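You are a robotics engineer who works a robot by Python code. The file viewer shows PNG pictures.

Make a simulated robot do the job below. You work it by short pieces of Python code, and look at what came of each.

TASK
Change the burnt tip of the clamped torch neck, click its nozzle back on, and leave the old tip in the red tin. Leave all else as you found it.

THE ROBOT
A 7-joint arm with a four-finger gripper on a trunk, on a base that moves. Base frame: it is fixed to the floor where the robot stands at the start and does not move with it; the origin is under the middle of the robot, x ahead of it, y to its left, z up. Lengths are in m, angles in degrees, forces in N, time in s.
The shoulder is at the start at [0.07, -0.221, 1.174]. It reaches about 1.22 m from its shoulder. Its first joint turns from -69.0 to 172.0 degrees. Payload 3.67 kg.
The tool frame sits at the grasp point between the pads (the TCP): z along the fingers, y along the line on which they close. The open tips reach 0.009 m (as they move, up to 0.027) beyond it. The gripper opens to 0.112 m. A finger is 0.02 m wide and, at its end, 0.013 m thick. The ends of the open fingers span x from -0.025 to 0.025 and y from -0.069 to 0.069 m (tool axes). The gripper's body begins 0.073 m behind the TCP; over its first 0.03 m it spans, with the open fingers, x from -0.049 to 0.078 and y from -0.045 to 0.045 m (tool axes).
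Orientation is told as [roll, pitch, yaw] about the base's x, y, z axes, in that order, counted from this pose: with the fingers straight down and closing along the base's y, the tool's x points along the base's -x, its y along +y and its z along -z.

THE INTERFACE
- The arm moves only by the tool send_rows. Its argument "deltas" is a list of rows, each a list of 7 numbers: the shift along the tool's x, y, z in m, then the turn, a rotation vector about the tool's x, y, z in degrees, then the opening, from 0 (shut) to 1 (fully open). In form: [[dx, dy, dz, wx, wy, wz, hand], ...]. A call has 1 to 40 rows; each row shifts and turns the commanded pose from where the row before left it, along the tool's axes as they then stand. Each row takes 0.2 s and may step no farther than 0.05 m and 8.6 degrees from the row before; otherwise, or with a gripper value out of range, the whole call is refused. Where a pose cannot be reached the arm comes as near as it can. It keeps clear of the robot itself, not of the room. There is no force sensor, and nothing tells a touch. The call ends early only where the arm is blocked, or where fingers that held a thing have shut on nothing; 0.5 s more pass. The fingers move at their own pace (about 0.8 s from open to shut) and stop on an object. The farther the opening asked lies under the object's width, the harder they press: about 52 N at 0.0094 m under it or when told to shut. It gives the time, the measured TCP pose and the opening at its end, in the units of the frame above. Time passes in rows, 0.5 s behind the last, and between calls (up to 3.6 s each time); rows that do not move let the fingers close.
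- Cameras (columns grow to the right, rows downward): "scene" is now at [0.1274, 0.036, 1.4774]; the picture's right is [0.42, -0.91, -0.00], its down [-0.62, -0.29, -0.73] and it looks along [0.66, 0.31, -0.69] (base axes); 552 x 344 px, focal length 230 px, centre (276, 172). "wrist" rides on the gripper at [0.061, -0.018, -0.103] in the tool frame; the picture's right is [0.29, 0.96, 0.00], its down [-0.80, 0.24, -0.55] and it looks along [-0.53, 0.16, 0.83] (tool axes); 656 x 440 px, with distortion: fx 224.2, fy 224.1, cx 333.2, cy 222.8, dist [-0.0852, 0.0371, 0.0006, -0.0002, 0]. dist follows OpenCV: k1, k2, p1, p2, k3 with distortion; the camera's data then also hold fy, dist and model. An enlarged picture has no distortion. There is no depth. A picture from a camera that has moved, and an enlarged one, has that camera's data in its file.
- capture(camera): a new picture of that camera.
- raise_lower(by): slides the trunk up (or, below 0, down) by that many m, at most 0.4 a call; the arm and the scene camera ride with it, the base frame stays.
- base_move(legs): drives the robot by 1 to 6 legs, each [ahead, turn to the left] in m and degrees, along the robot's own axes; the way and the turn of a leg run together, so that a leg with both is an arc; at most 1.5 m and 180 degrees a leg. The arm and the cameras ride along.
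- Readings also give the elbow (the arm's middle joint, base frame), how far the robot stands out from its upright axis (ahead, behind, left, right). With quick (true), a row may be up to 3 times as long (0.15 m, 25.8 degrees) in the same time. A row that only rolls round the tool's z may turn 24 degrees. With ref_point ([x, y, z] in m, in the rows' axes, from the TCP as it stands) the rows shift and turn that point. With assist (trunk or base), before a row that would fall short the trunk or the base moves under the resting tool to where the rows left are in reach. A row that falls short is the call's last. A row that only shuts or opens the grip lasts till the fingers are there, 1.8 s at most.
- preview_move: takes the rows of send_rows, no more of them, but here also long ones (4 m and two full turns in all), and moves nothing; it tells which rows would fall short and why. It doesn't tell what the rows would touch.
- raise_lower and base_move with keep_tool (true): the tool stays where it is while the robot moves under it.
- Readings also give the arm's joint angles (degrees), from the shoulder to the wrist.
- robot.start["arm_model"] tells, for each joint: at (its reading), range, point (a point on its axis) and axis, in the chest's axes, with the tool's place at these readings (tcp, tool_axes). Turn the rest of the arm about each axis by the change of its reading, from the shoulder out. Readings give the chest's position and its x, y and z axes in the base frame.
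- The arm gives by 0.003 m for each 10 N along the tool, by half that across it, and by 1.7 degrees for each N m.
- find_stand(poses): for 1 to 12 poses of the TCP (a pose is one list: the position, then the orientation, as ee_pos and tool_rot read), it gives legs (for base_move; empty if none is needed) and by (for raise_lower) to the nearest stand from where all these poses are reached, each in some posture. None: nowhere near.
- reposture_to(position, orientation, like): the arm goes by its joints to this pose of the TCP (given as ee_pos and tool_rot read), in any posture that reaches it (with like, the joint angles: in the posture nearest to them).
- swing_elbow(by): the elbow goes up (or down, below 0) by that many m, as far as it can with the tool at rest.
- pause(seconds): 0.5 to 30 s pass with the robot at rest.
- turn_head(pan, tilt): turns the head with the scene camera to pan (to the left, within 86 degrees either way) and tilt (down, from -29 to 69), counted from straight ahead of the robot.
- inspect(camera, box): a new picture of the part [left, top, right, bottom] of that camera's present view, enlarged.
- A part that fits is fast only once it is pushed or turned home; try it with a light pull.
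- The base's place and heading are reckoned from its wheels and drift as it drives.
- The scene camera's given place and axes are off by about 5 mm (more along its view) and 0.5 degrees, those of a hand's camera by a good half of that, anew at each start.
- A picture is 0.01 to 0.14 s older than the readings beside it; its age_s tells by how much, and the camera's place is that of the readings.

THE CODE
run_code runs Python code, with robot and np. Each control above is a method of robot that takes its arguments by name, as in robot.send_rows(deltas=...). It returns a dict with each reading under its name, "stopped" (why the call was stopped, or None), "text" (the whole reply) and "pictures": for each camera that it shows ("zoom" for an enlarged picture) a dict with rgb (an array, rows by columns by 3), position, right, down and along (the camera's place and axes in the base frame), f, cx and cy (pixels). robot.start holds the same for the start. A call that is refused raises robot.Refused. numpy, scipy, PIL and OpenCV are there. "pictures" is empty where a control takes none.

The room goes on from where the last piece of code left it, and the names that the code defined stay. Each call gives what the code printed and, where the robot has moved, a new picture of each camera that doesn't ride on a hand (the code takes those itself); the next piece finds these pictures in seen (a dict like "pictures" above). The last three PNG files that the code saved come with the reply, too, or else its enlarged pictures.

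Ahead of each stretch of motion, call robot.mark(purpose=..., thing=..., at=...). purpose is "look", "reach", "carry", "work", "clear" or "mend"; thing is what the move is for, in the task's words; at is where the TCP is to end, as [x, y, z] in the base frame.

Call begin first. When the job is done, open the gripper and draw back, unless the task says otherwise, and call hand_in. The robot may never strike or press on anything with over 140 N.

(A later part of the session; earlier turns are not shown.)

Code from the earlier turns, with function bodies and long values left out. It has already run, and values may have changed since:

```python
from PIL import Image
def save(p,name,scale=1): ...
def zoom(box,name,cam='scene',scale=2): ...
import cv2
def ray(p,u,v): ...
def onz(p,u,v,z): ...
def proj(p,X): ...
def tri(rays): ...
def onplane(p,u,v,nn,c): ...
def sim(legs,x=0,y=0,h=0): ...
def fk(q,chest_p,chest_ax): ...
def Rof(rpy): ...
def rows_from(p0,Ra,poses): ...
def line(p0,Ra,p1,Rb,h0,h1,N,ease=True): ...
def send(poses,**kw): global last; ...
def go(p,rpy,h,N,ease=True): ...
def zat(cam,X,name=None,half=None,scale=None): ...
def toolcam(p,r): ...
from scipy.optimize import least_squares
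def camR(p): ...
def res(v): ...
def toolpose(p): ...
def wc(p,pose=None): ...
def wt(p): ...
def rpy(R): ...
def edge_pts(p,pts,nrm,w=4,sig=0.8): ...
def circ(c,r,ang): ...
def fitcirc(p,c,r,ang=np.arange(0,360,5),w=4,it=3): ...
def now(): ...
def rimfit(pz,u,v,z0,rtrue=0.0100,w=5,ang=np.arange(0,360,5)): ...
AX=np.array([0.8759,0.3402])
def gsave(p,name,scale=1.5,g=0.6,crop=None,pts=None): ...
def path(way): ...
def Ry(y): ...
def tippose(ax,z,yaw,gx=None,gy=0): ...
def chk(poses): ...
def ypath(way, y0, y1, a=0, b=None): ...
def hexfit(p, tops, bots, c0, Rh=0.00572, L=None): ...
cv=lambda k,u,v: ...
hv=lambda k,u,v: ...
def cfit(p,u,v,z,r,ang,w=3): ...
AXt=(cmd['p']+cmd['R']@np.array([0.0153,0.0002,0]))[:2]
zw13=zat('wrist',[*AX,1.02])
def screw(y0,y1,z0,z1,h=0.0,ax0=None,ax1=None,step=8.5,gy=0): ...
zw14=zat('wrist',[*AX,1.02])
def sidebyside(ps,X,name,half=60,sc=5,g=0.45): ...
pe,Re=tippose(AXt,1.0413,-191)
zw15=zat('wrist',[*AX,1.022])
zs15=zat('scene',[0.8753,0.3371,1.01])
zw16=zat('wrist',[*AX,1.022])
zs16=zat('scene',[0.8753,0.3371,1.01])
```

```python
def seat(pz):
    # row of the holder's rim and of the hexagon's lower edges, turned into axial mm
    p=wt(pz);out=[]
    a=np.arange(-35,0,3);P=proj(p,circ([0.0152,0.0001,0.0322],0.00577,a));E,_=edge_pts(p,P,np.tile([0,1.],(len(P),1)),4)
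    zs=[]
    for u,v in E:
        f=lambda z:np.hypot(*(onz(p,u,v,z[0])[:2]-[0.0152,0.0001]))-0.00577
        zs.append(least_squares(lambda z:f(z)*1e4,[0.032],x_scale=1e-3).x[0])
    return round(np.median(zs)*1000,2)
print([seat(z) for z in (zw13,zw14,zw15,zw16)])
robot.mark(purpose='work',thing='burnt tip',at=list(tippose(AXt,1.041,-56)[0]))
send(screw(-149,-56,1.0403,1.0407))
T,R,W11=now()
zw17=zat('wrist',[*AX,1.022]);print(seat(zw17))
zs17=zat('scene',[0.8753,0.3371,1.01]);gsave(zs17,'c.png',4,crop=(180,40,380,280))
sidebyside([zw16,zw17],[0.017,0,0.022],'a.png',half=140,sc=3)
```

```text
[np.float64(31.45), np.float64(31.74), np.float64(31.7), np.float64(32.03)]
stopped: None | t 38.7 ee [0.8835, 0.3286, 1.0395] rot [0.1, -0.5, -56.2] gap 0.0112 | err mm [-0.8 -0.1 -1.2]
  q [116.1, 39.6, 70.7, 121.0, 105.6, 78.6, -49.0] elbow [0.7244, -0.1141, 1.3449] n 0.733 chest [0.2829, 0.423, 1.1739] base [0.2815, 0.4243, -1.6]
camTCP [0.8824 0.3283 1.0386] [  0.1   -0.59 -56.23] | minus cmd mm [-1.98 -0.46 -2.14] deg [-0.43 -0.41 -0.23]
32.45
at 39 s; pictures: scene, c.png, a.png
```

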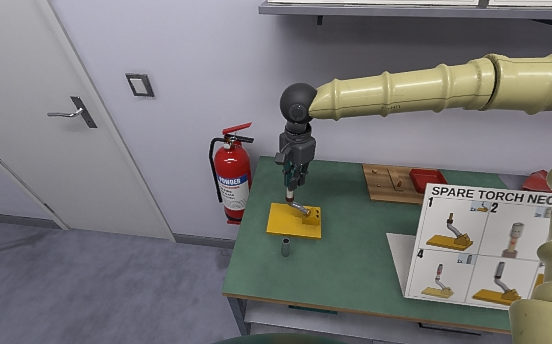

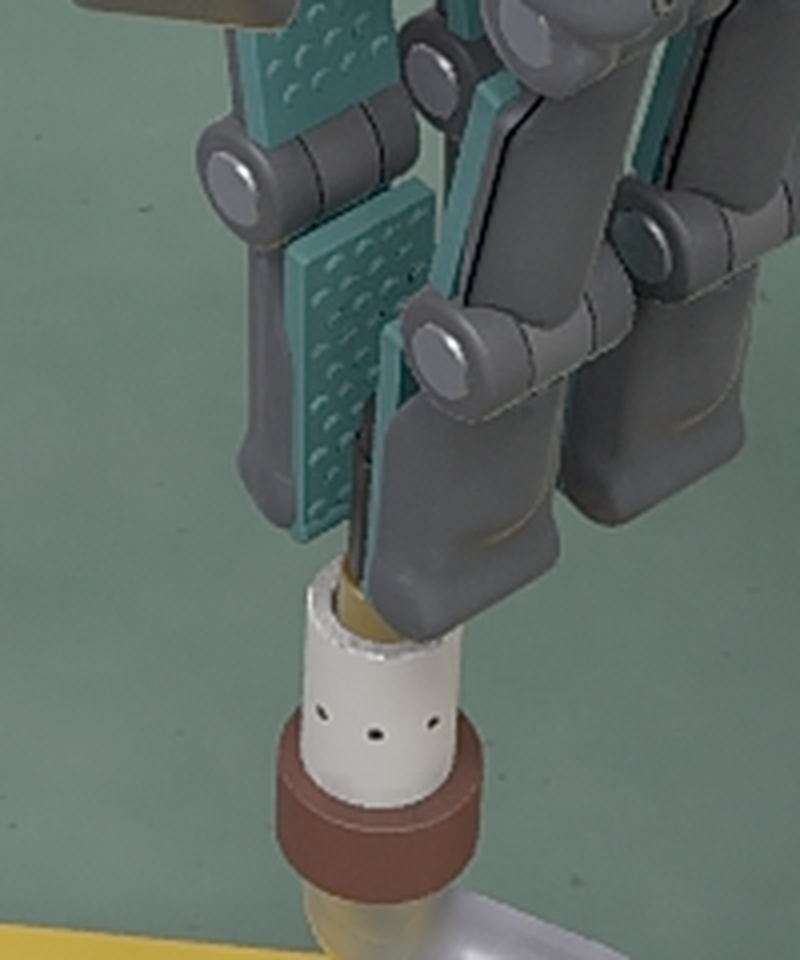

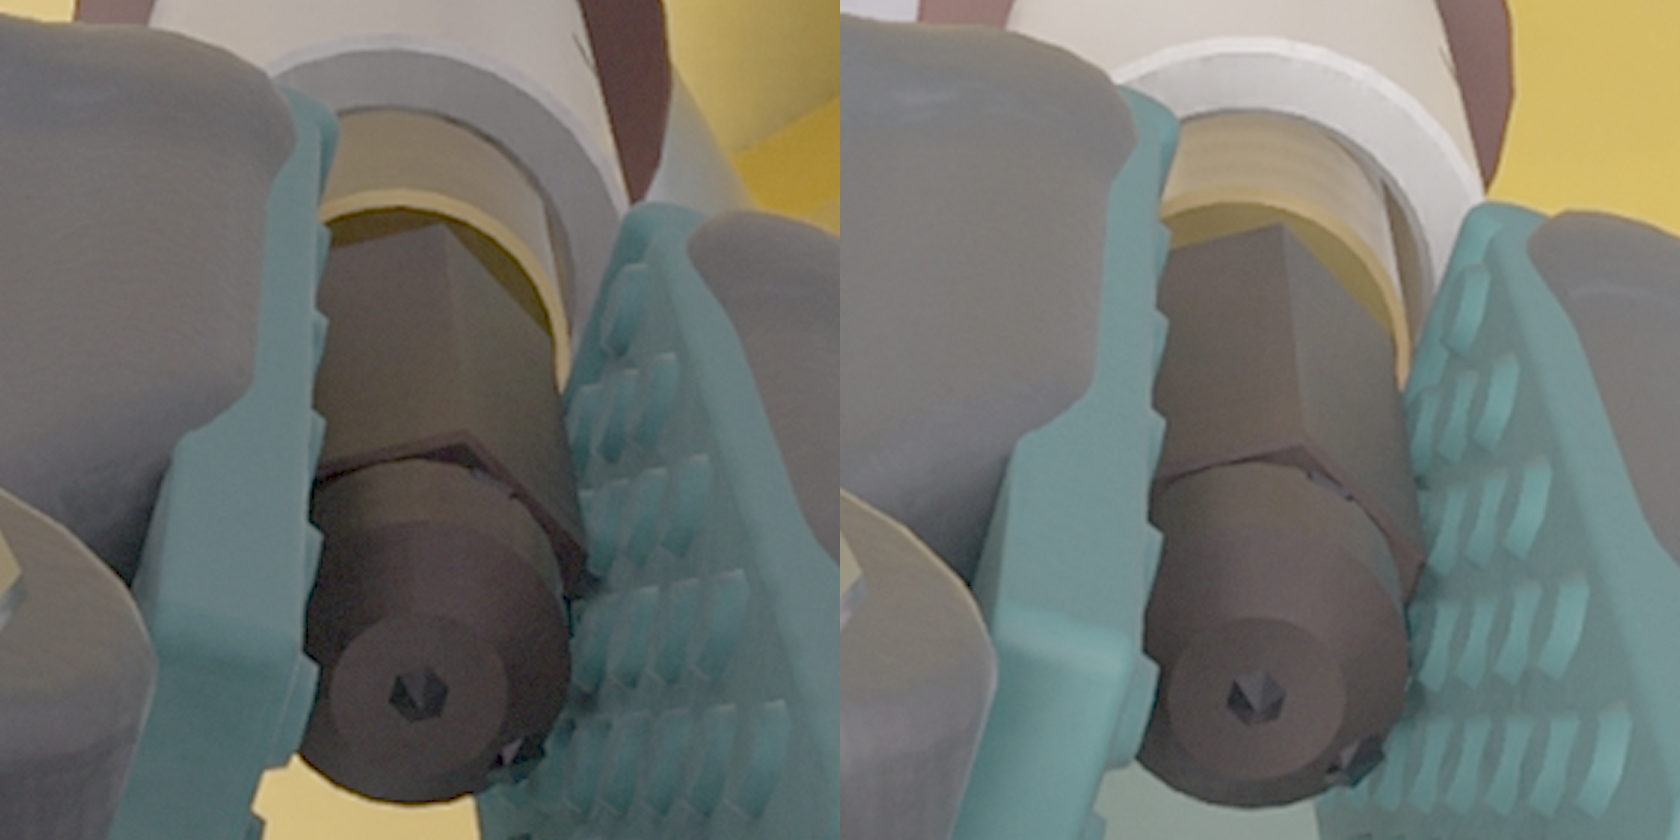

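```python
robot.mark(purpose='work',thing='burnt tip',at=list(tippose(AXt,1.0415,49)[0]))
poses=screw(-56,49,1.0407,1.0415);chk(poses)
send(poses)
T,R,W11=now()
zw18=zat('wrist',[*AX,1.022]);print(seat(zw18))
zs18=zat('scene',[0.8753,0.3371,1.01]);gsave(zs18,'c.png',4,crop=(180,40,380,280))
sidebyside([zw17,zw18],[0.017,0,0.022],'a.png',half=140,sc=3)
```

```text
13 rows; max step 0.0022 8.1 every row is in reach
stopped: None | t 41.6 ee [0.8851, 0.353, 1.0399] rot [-0.4, -0.3, 49.1] gap 0.0112 | err mm [-0.7  0.  -1.6]
  q [109.1, 38.5, 79.0, 120.1, 102.8, 83.5, -151.1] elbow [0.7472, -0.1072, 1.3064] n 0.754 chest [0.2832, 0.4232, 1.1737] base [0.2815, 0.4243, -1.6]
camTCP [0.8856 0.3529 1.0392] [-0.51 -0.41 49.  ] | minus cmd mm [-0.21 -0.11 -2.32] deg [-0.03 -0.65 -0.  ]
32.66
at 42 s; pictures: scene, c.png, a.png
```

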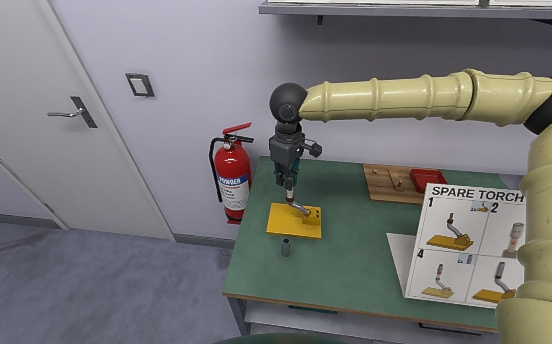

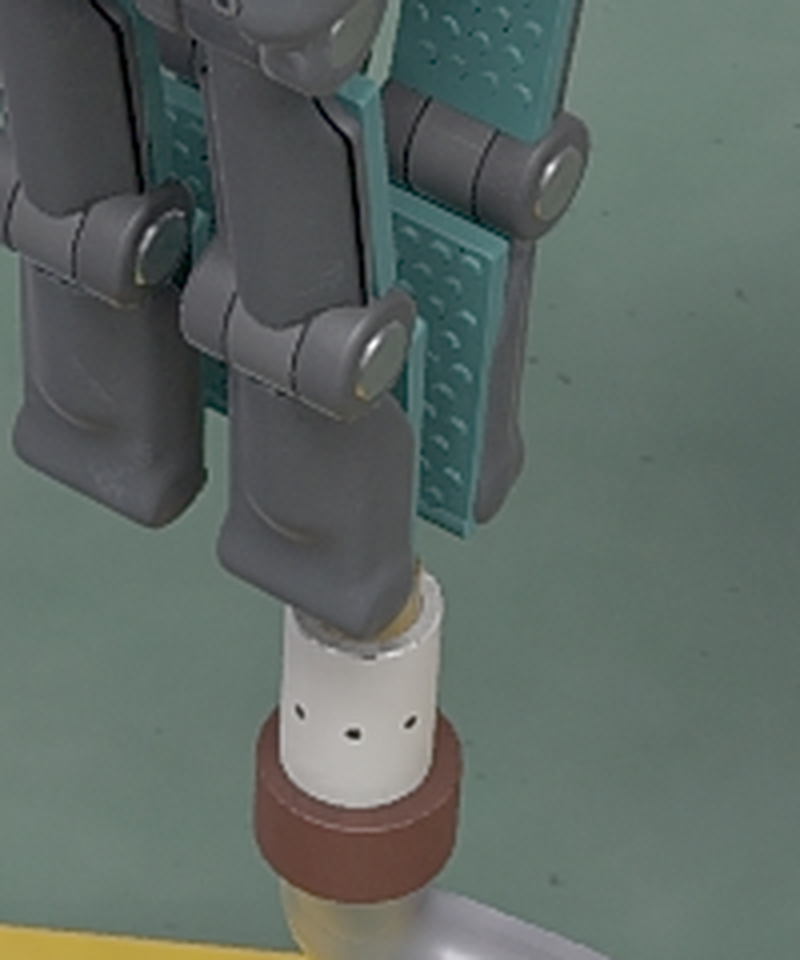

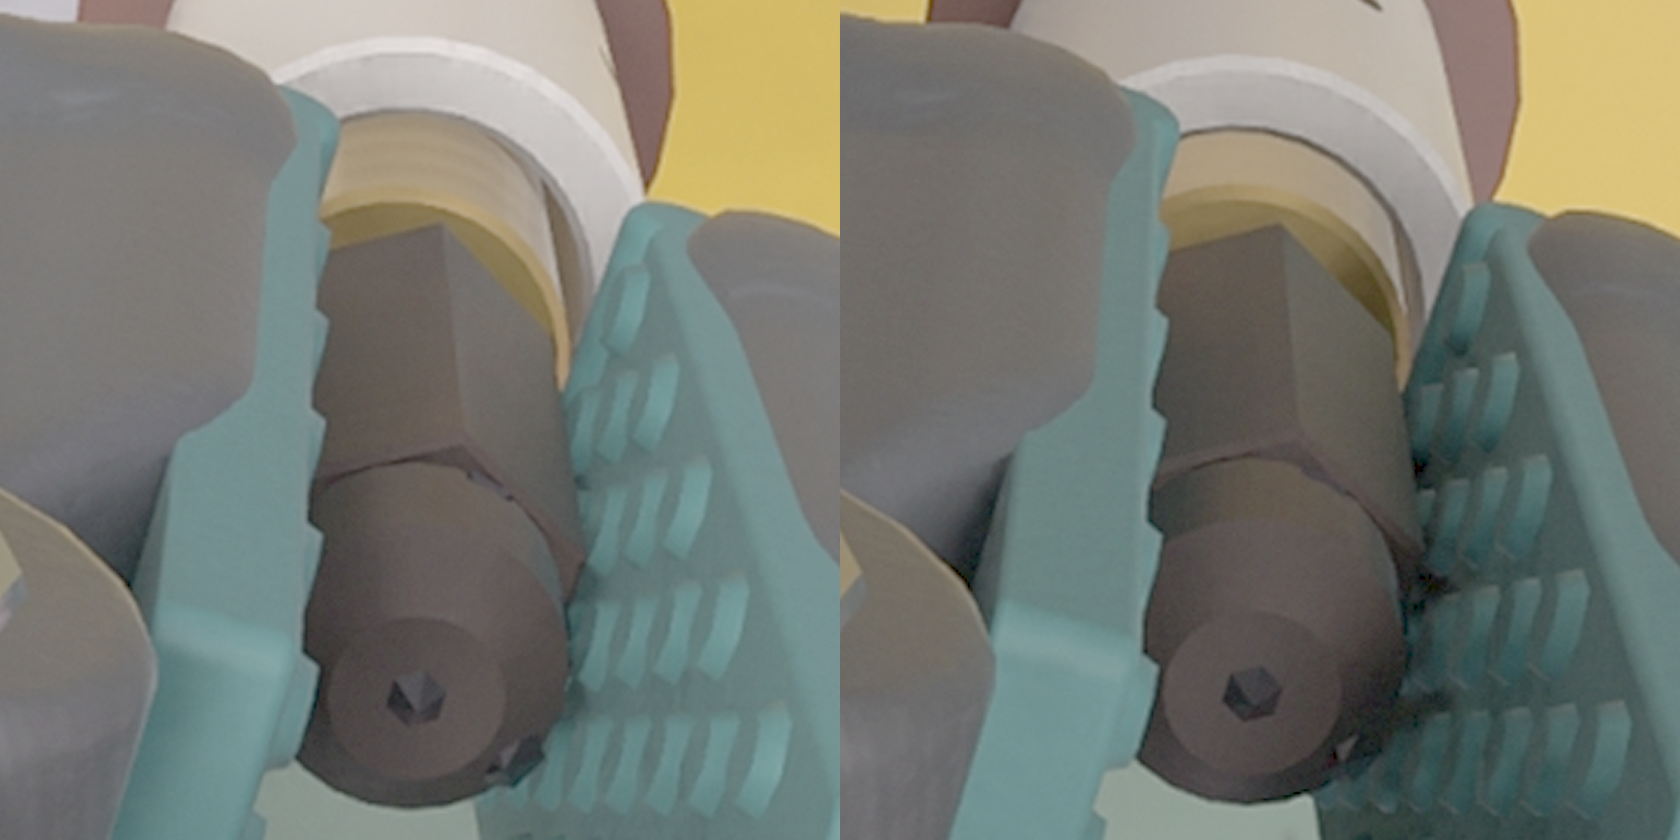

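```python
def rewind(y0,y1,z0,z1):
    p0,R0_=tippose(AXt,z0,y0);p1,R1=tippose(AXt,z1,y1);N=int(np.ceil(abs(y1-y0)/23.5))
    return [(p0,R0_,0.15),(p0,R0_,0.5)]+[(p0,Ry(y0+(y1-y0)*i/N),0.5) for i in range(1,N+1)]+[((p0+p1)/2,R1,0.4),(p1,R1,0.2)]
robot.mark(purpose='reach',thing='burnt tip',at=list(tippose(AXt,1.038,-251)[0]))
poses=rewind(49,-251,1.039,1.038);chk(poses)
send(poses)
now();zw19=zat('wrist',[*AX,1.022]);gsave(zw19,'a.png',g=0.5)
p=wt(zw19)
print(fitcirc(p,[0.01537,0.0002,0.0065],0.0046,ang=np.r_[np.arange(0,360,4)],w=5,it=5))
```

```text
17 rows; max step 0.0077 23.1 every row is in reach
stopped: None | t 45.6 ee [0.8698, 0.3569, 1.0382] rot [0.0, 0.5, 108.9] gap 0.0221 | err mm [-1.   1.   0.2]
  q [134.6, 27.8, 49.5, 121.6, 118.6, 59.9, 141.3] elbow [0.6935, -0.0297, 1.4911] n 0.685 chest [0.2825, 0.4234, 1.1743] base [0.2815, 0.4243, -1.6]
camTCP [0.8708 0.357  1.0388] [-5.0000e-02  3.8000e-01  1.0885e+02] | minus cmd mm [0.01 1.14 0.78] deg [-0.34 -0.17 -0.15]
(array([ 0.01605627, -0.00036997,  0.0065    ]), np.float64(0.004623811659085503), np.float64(0.06519336658375353))
at 46 s; pictures: scene, a.png
```

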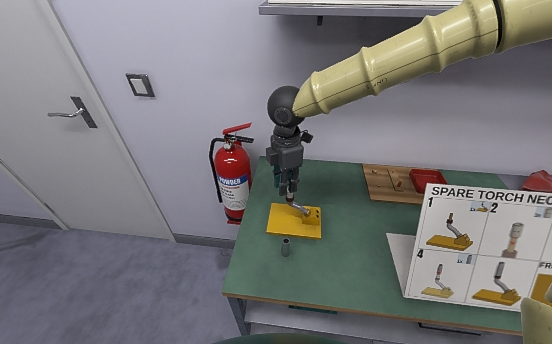

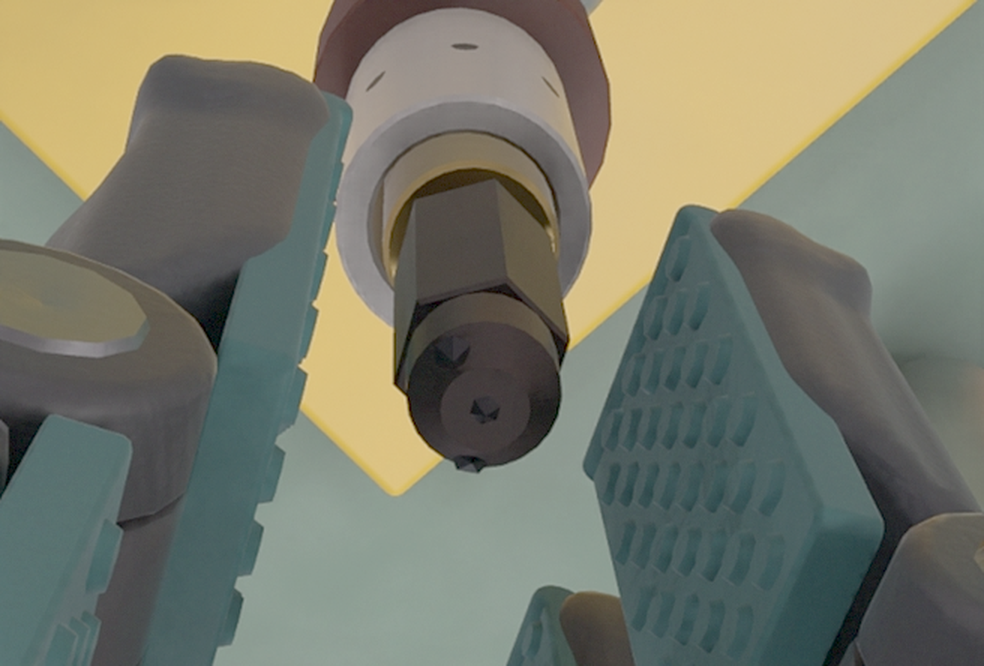

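```python
GX=0.0158
pe,Re=tippose(AXt,1.038,-251,gx=0.0153)
robot.mark(purpose='work',thing='burnt tip',at=list(tippose(AXt,1.0415,-175)[0]))
send([(pe,Re,0.0)]+screw(-251,-226,1.038,1.0412)+screw(-226,-175,1.0412,1.0415))
now();zw20=zat('wrist',[*AX,1.022]);print(seat(zw20))
sidebyside([zw19,zw20],[0.017,0,0.022],'a.png',half=140,sc=3)
zs20=zat('scene',[0.8753,0.3371,1.01]);gsave(zs20,'c.png',4,crop=(180,40,380,280))
```

```text
stopped: None | t 48.2 ee [0.8582, 0.3401, 1.0395] rot [-0.1, -0.1, -175.4] gap 0.0112 | err mm [-1.9  0.  -2. ]
  q [127.1, 35.3, 58.9, 123.6, 111.9, 68.6, 69.5] elbow [0.7035, -0.0862, 1.4236] n 0.707 chest [0.2834, 0.4248, 1.1723] base [0.2815, 0.4243, -1.6]
camTCP [0.8577 0.3392 1.038 ] [ 2.0000e-02 -1.4000e-01 -1.7542e+02] | minus cmd mm [-2.39 -0.86 -3.54] deg [-0.03  0.14 -0.42]
30.89
at 48 s; pictures: scene, a.png, c.png
```

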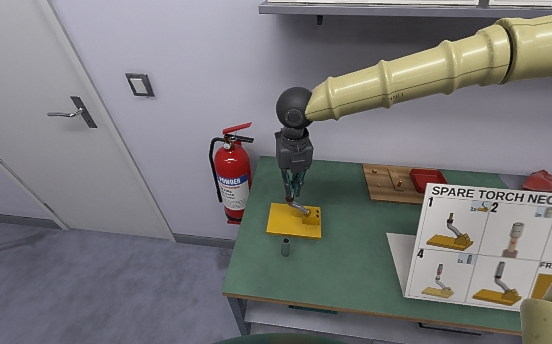

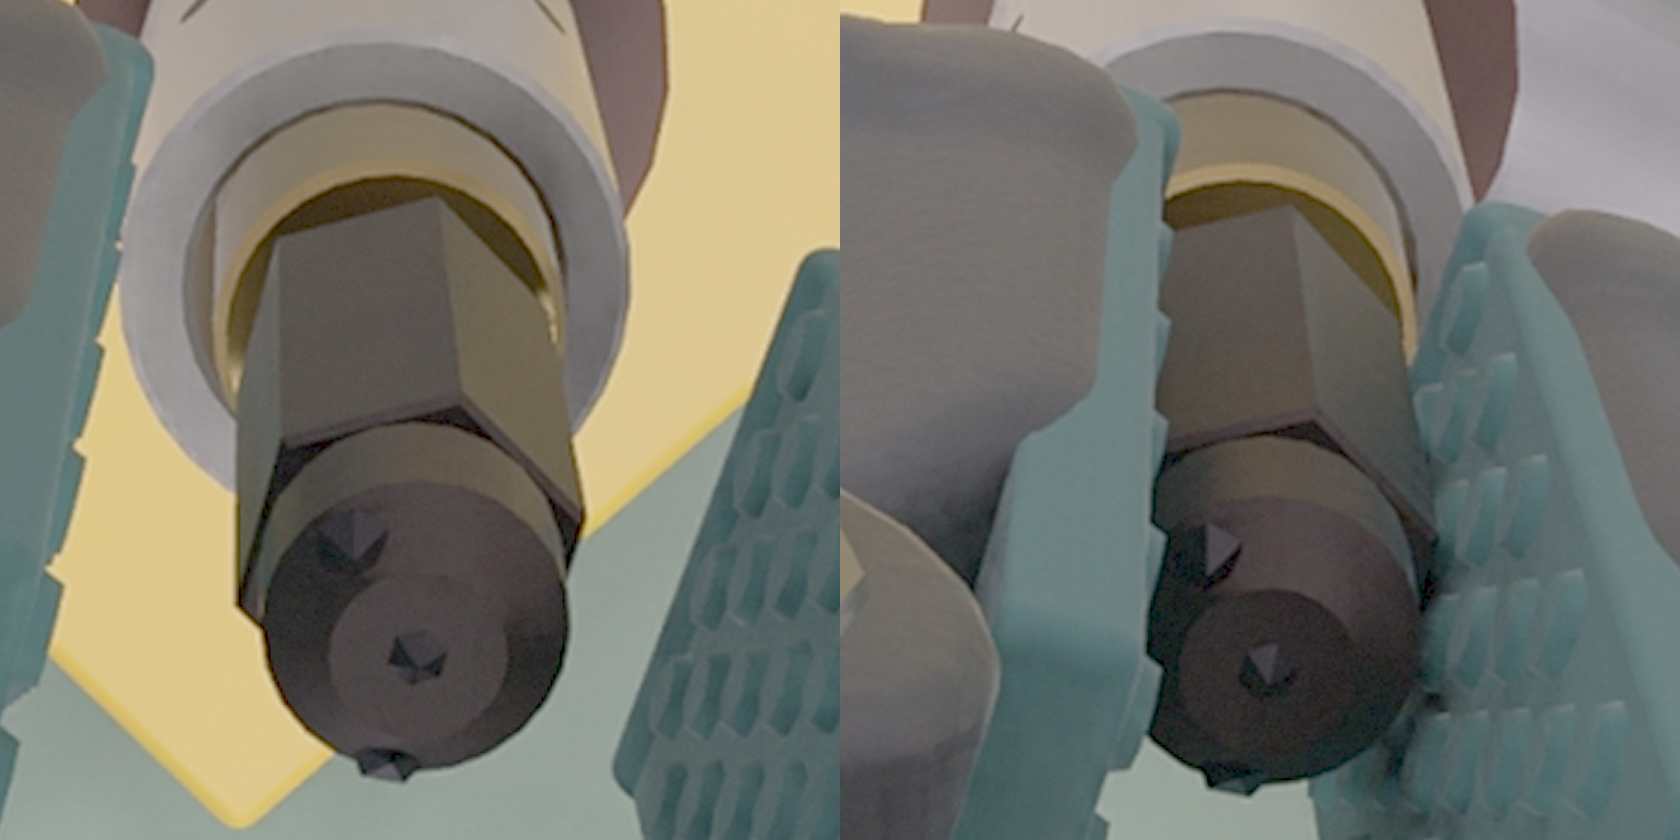

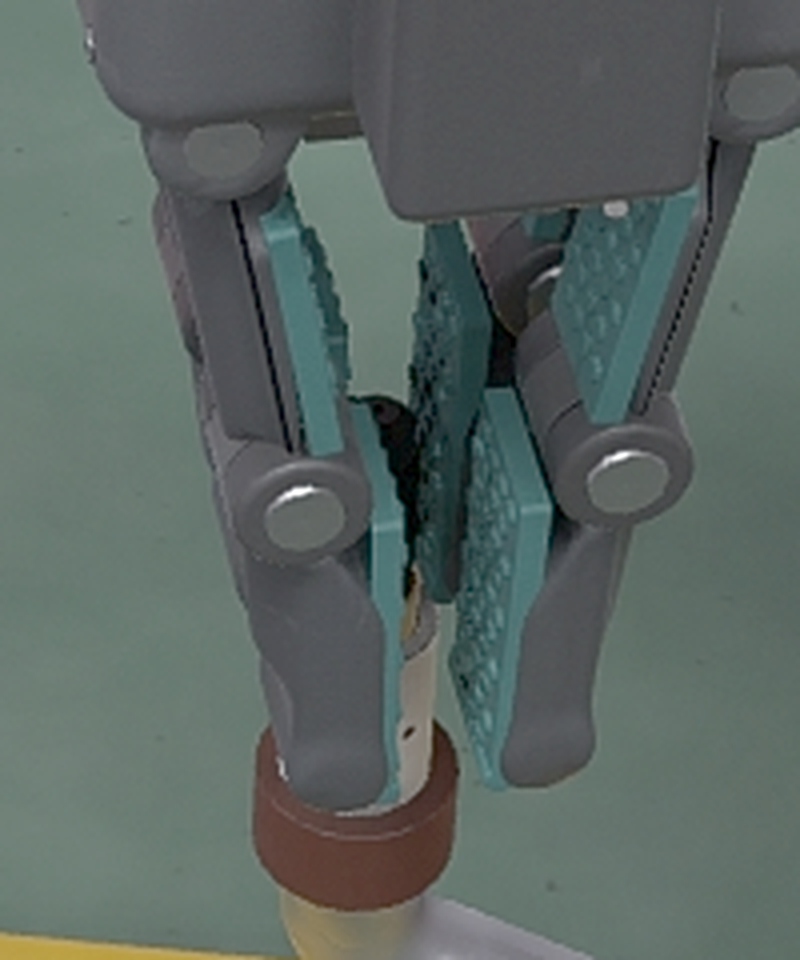

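```python
A0=AXt.copy();AXt=AXt+[-0.0006,-0.0001]
robot.mark(purpose='work',thing='burnt tip',at=list(tippose(AXt,1.0418,-65)[0]))
send(screw(-175,-65,1.0415,1.0418,ax0=A0,ax1=AXt))
now();zw21=zat('wrist',[*AX,1.022])
sidebyside([zw20,zw21],[0.017,0,0.022],'a.png',half=140,sc=3)
```

```text
stopped: None | t 51.3 ee [0.8827, 0.3273, 1.0404] rot [0.1, -0.8, -65.1] gap 0.0112 | err mm [ 0.8  0.3 -1.4]
  q [117.4, 39.4, 69.3, 121.3, 106.3, 77.9, -40.3] elbow [0.7193, -0.1142, 1.3575] n 0.728 chest [0.2837, 0.4245, 1.1725] base [0.2815, 0.4243, -1.6]
camTCP [0.8802 0.3271 1.0401] [ 5.000e-02 -8.700e-01 -6.506e+01] | minus cmd mm [-1.71  0.13 -1.74] deg [-0.77 -0.41 -0.06]
at 51 s; pictures: scene, a.png
```

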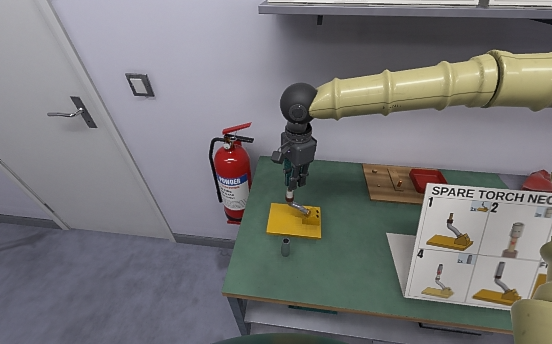

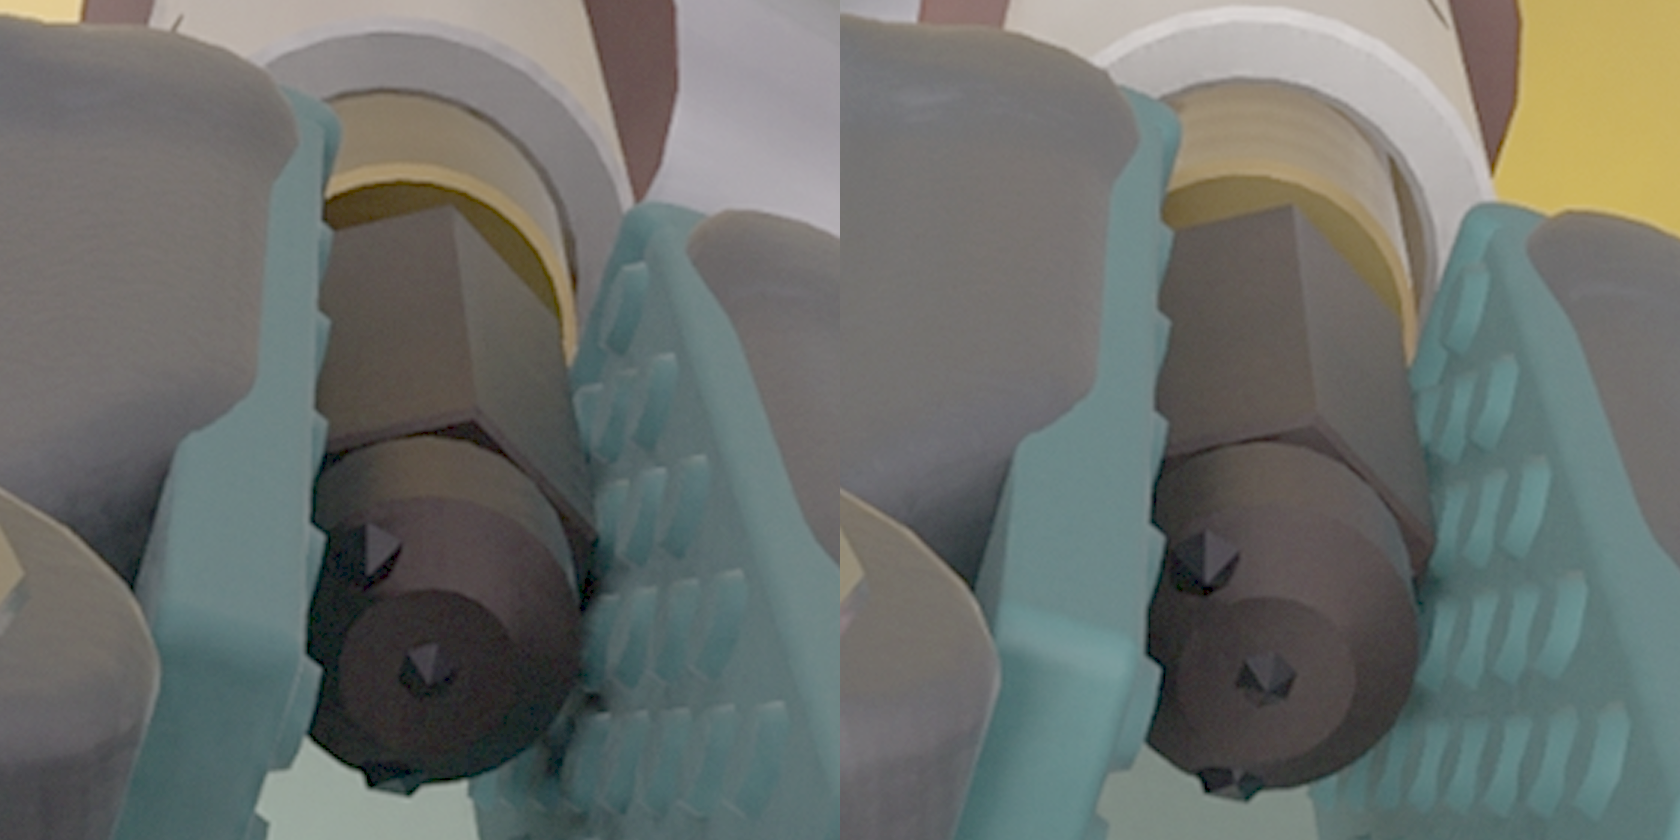

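```python
robot.mark(purpose='work',thing='burnt tip',at=list(tippose(AXt,1.0422,49)[0]))
send(screw(-65,49,1.0418,1.0422))
now();zw22=zat('wrist',[*AX,1.022])
sidebyside([zw21,zw22],[0.017,0,0.022],'a.png',half=140,sc=3)
```

```text
stopped: None | t 54.7 ee [0.885, 0.3529, 1.0414] rot [-0.4, -0.4, 48.6] gap 0.0112 | err mm [-0.6 -0.4 -0.8]
  q [109.6, 38.4, 78.5, 120.1, 103.2, 83.0, -150.8] elbow [0.7441, -0.1065, 1.3129] n 0.75 chest [0.2838, 0.4248, 1.1727] base [0.2815, 0.4243, -1.6]
camTCP [0.8849 0.3528 1.039 ] [-0.41 -0.42 48.56] | minus cmd mm [-0.62 -0.48 -3.18] deg [ 0.04 -0.58 -0.44]
at 55 s; pictures: scene, a.png
```

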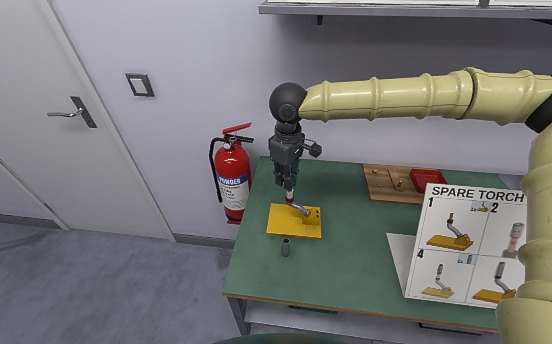

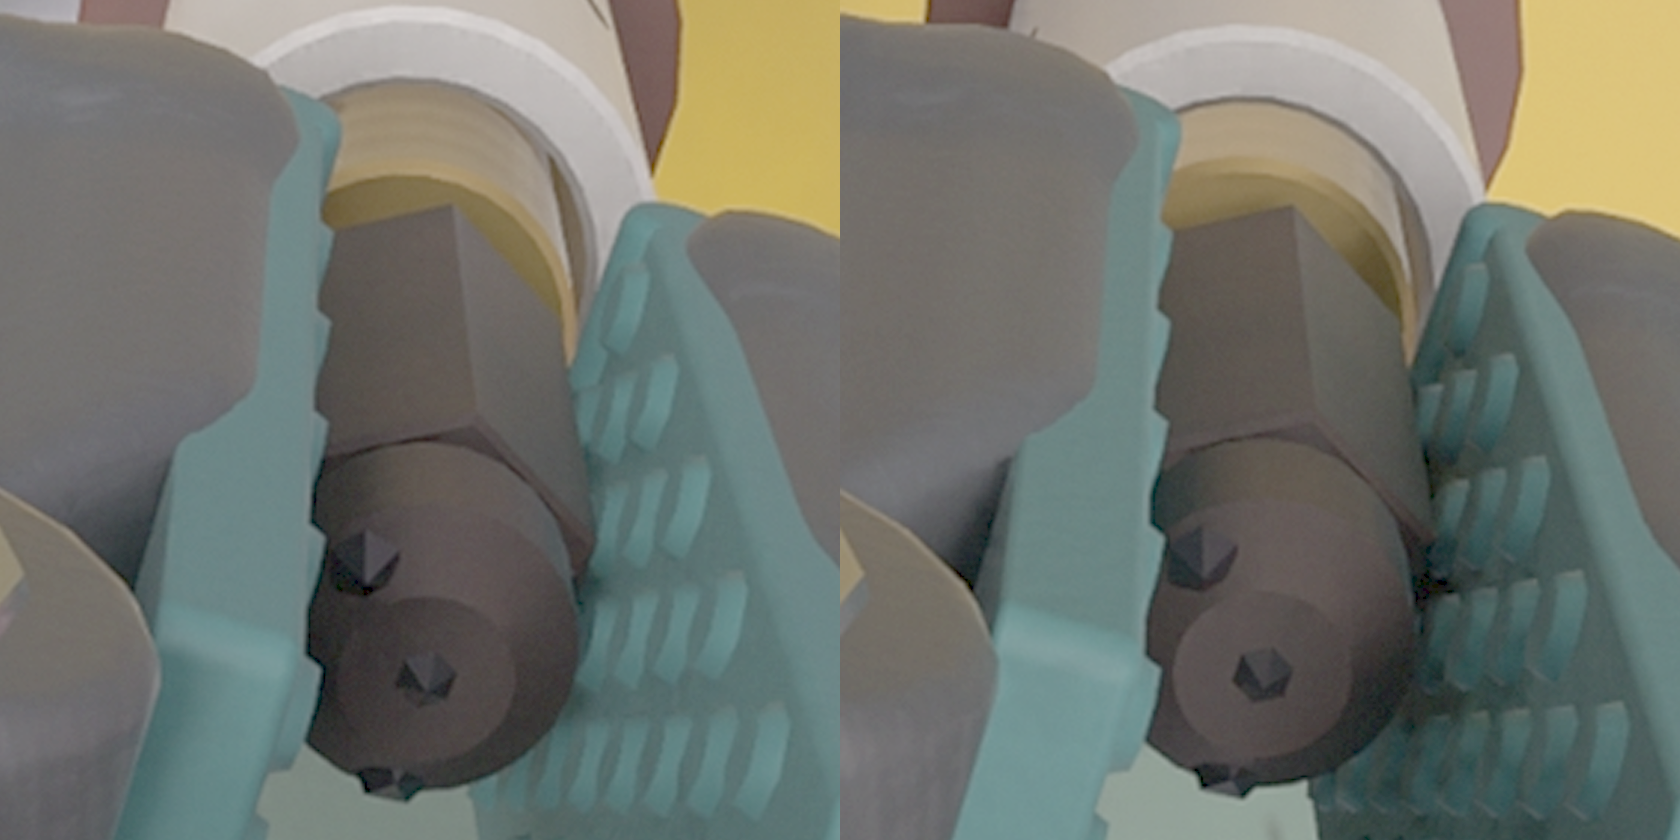

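```python
robot.mark(purpose='reach',thing='burnt tip',at=list(tippose(AXt,1.039,-251)[0]))
GX=0.0153
send(rewind(49,-251,1.0395,1.039))
now();zw23=zat('wrist',[*AX,1.022])
sidebyside([zw19,zw23],[0.017,0,0.022],'a.png',half=140,sc=3)
print(fitcirc(wt(zw23),[0.0158,0.0,0.0065],0.0046,ang=np.r_[np.arange(0,360,4)],w=5,it=5))
```

```text
stopped: None | t 59.0 ee [0.867, 0.3551, 1.0398] rot [-0.1, 0.2, 108.5] gap 0.0229 | err mm [-3.2 -0.7  0.8]
  q [136.0, 27.1, 47.9, 121.8, 120.0, 58.4, 140.5] elbow [0.6887, -0.024, 1.4996] n 0.68 chest [0.2824, 0.4231, 1.1739] base [0.2815, 0.4243, -1.6]
camTCP [0.8688 0.3564 1.0394] [-1.0000e-01  6.0000e-02  1.0844e+02] | minus cmd mm [-1.42  0.57  0.4 ] deg [-0.03 -0.11 -0.56]
(array([ 0.01569375, -0.00029488,  0.0065    ]), np.float64(0.004753922279843881), np.float64(0.146731281954031))
at 59 s; pictures: scene, a.png
```

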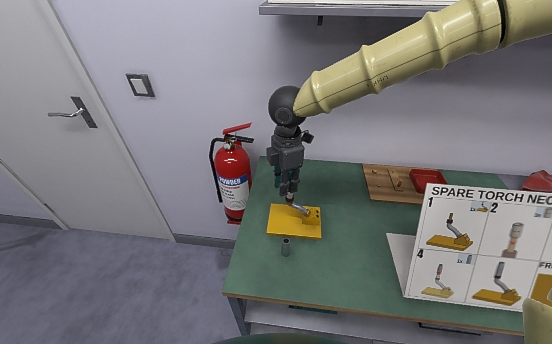

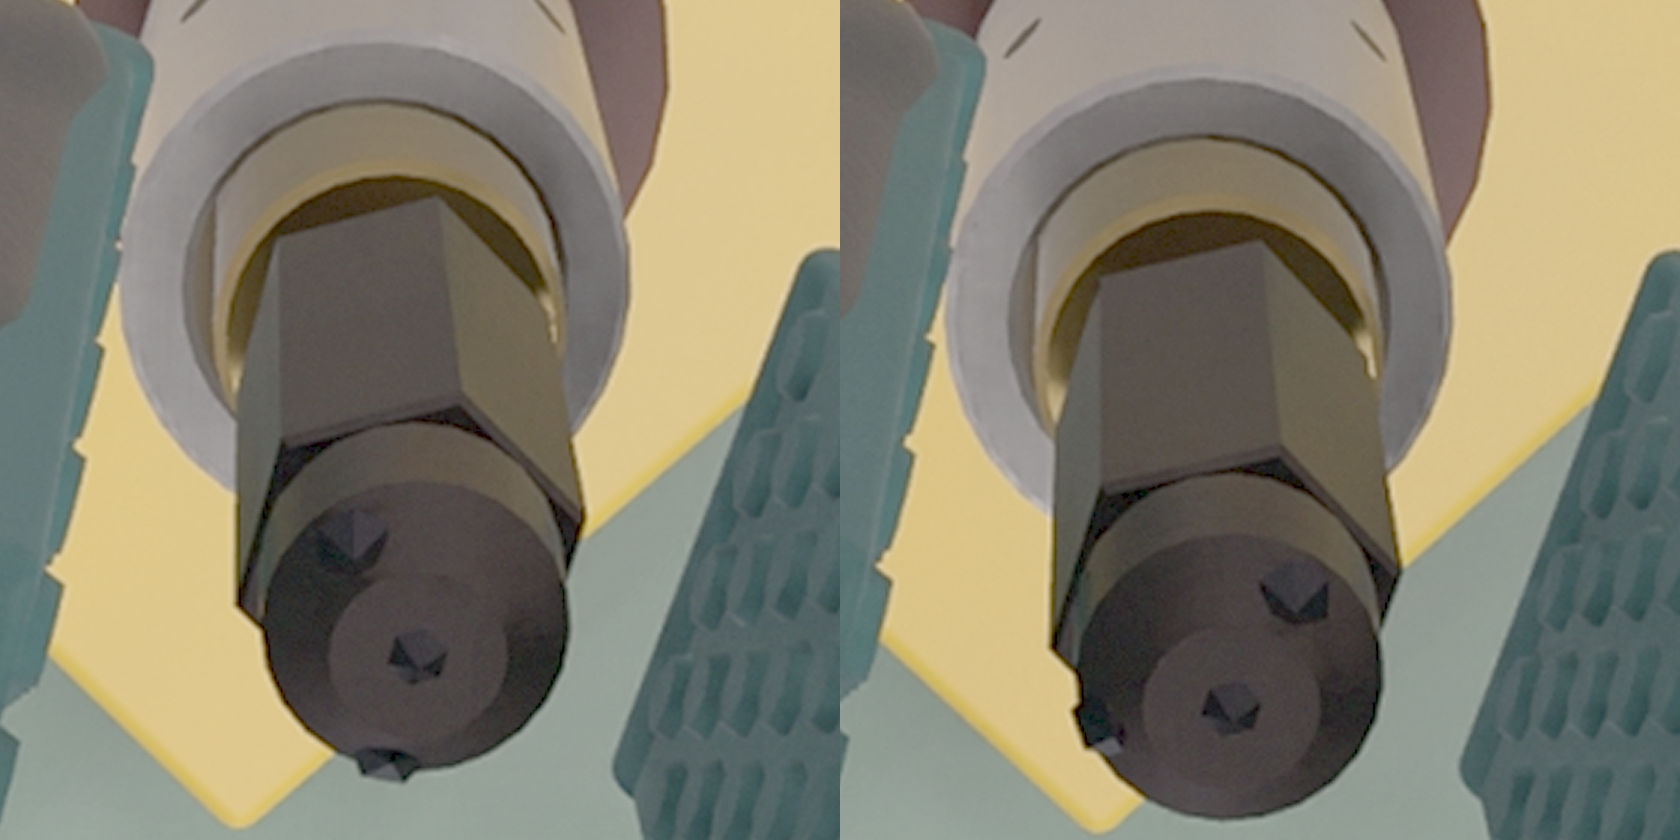

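```python
GX=0.0149
A0=AXt.copy();AXt=AXt+[0.0002,-0.0001]
pe,Re=tippose(AXt,1.039,-251,gx=0.0153)
robot.mark(purpose='work',thing='burnt tip',at=list(tippose(AXt,1.0425,-115)[0]))
send([(pe,Re,0.0)]+screw(-251,-225.5,1.039,1.0420)+screw(-225.5,-115,1.0420,1.0425))
now();zw24=zat('wrist',[*AX,1.022])
sidebyside([zw23,zw24],[0.017,0,0.022],'a.png',half=140,sc=3)
```

```text
stopped: None | t 63.1 ee [0.868, 0.3297, 1.0379] rot [0.0, -0.3, -114.8] gap 0.0112 | err mm [-1.1  2.  -4.6]
  q [122.1, 38.4, 64.2, 122.8, 109.0, 73.6, 9.3] elbow [0.7068, -0.1039, 1.3873] n 0.713 chest [0.2832, 0.4234, 1.1743] base [0.2815, 0.4243, -1.6]
camTCP [0.8668 0.3291 1.0384] [  -0.13   -0.25 -114.96] | minus cmd mm [-2.28  1.39 -4.07] deg [-0.17  0.22  0.03]
at 63 s; pictures: scene, a.png
```

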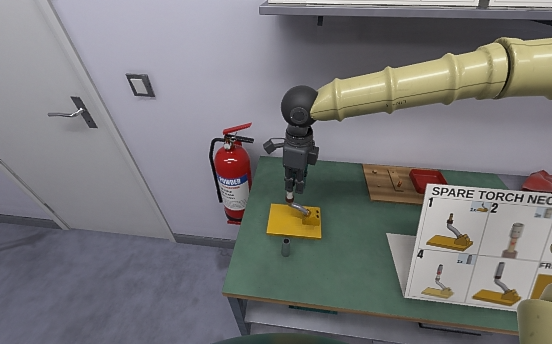

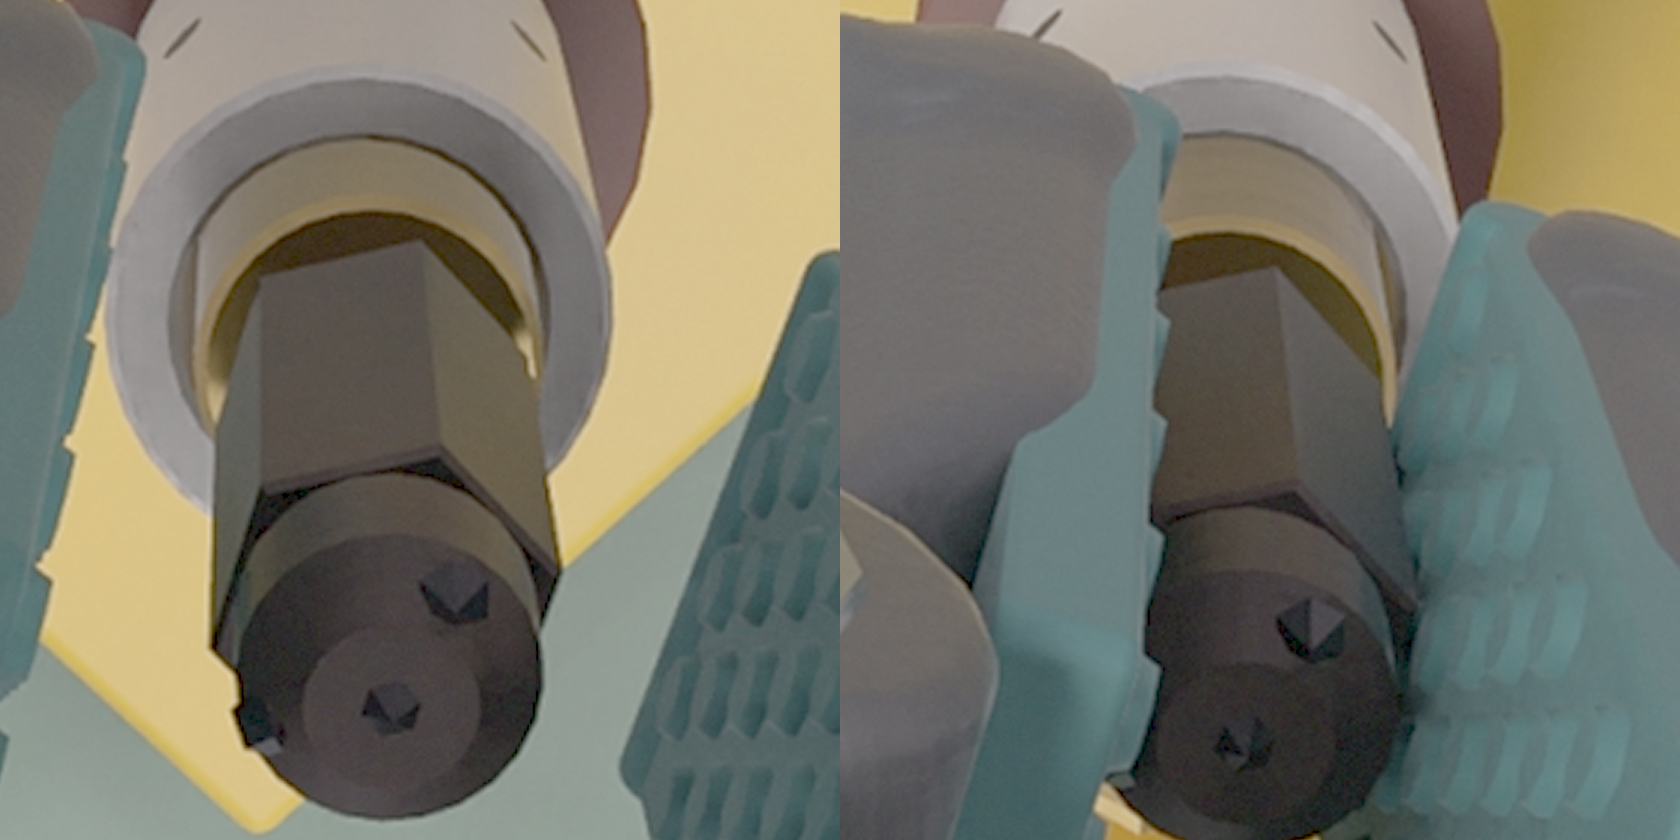

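```python
GX=0.0144
robot.mark(purpose='work',thing='burnt tip',at=list(tippose(AXt,1.043,49)[0]))
send(screw(-115,49,1.0425,1.043))
now();zw25=zat('wrist',[*AX,1.022])
sidebyside([zw24,zw25],[0.017,0,0.022],'a.png',half=140,sc=3)
zs25=zat('scene',[0.8753,0.3371,0.95]);gsave(zs25,'c.png',2)
```

```text
stopped: None | t 67.6 ee [0.8837, 0.3509, 1.0401] rot [-0.1, -0.1, 48.6] gap 0.0112 | err mm [-1.1 -1.2 -2.9]
  q [109.6, 38.6, 78.2, 120.1, 103.4, 83.0, -151.2] elbow [0.7447, -0.1089, 1.3089] n 0.751 chest [0.2824, 0.4244, 1.175] base [0.2815, 0.4243, -1.6]
camTCP [0.8848 0.3507 1.0402] [-0.29 -0.31 48.79] | minus cmd mm [-0.02 -1.41 -2.76] deg [ 0.04 -0.42 -0.21]
at 68 s; pictures: scene, a.png, c.png
```

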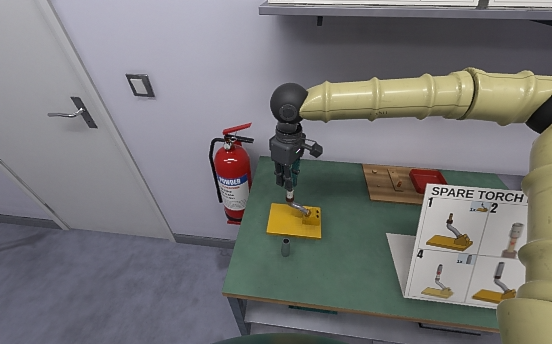

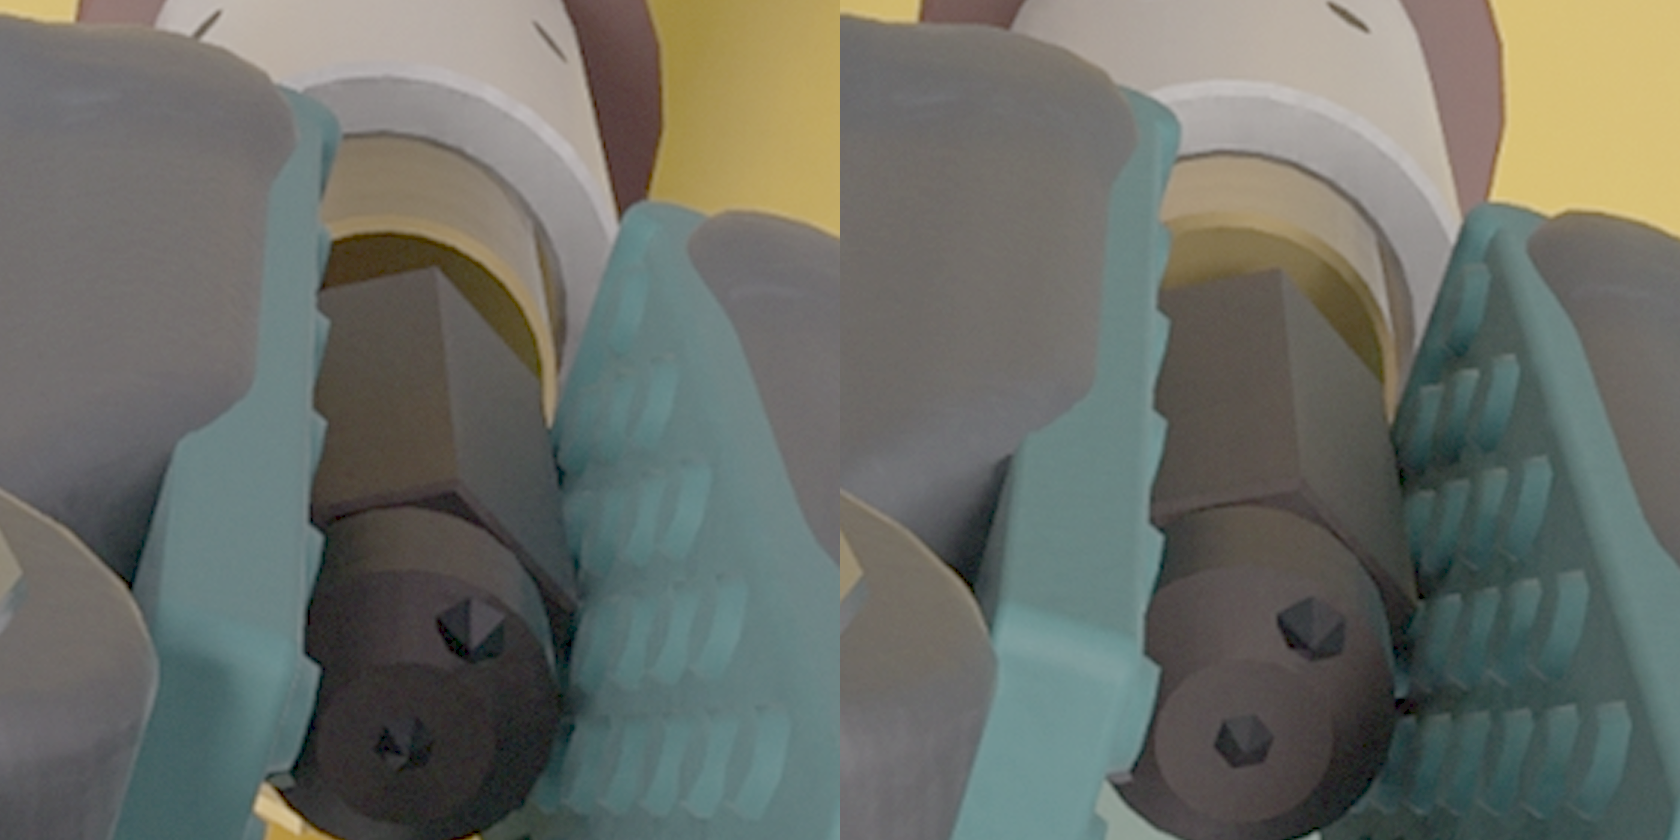

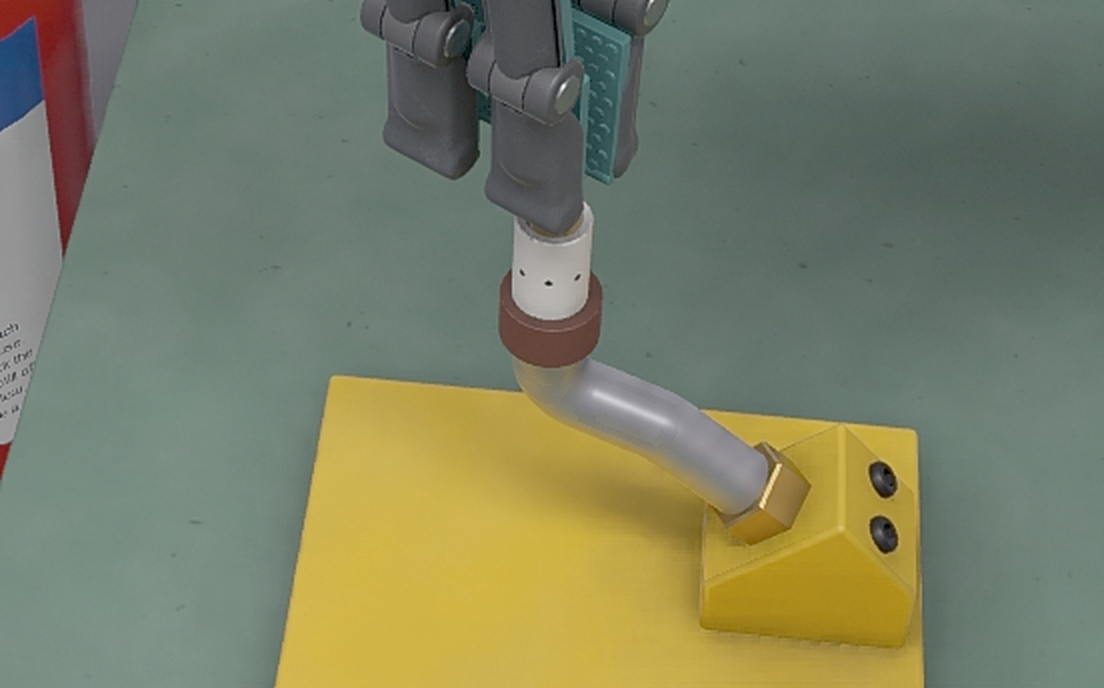

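```python
robot.mark(purpose='reach',thing='burnt tip',at=list(tippose(AXt,1.040,-251)[0]))
GX=0.0158
poses=rewind(49,-251,1.0405,1.040)
send(poses)
now();zw26=zat('wrist',[*AX,1.022])
sidebyside([zw23,zw26],[0.017,0,0.022],'a.png',half=140,sc=3)
print(fitcirc(wt(zw26),[0.0153,0.0,0.0065],0.0046,ang=np.r_[np.arange(0,360,4)],w=5,it=5))
```

```text
stopped: None | t 71.7 ee [0.8685, 0.3556, 1.0389] rot [-0.2, 0.2, 108.5] gap 0.0222 | err mm [-1.7 -0.6 -1.1]
  q [136.5, 26.5, 47.2, 121.8, 120.3, 57.5, 140.2] elbow [0.6852, -0.0199, 1.5034] n 0.675 chest [0.2818, 0.423, 1.1734] base [0.2815, 0.4243, -1.6]
camTCP [0.8695 0.3568 1.0389] [-2.8000e-01  6.0000e-02  1.0851e+02] | minus cmd mm [-0.7   0.66 -1.15] deg [ 0.04 -0.29 -0.49]
(array([ 0.01553471, -0.00035558,  0.0065    ]), np.float64(0.00471944405520504), np.float64(0.052393831680722126))
at 72 s; pictures: scene, a.png
```

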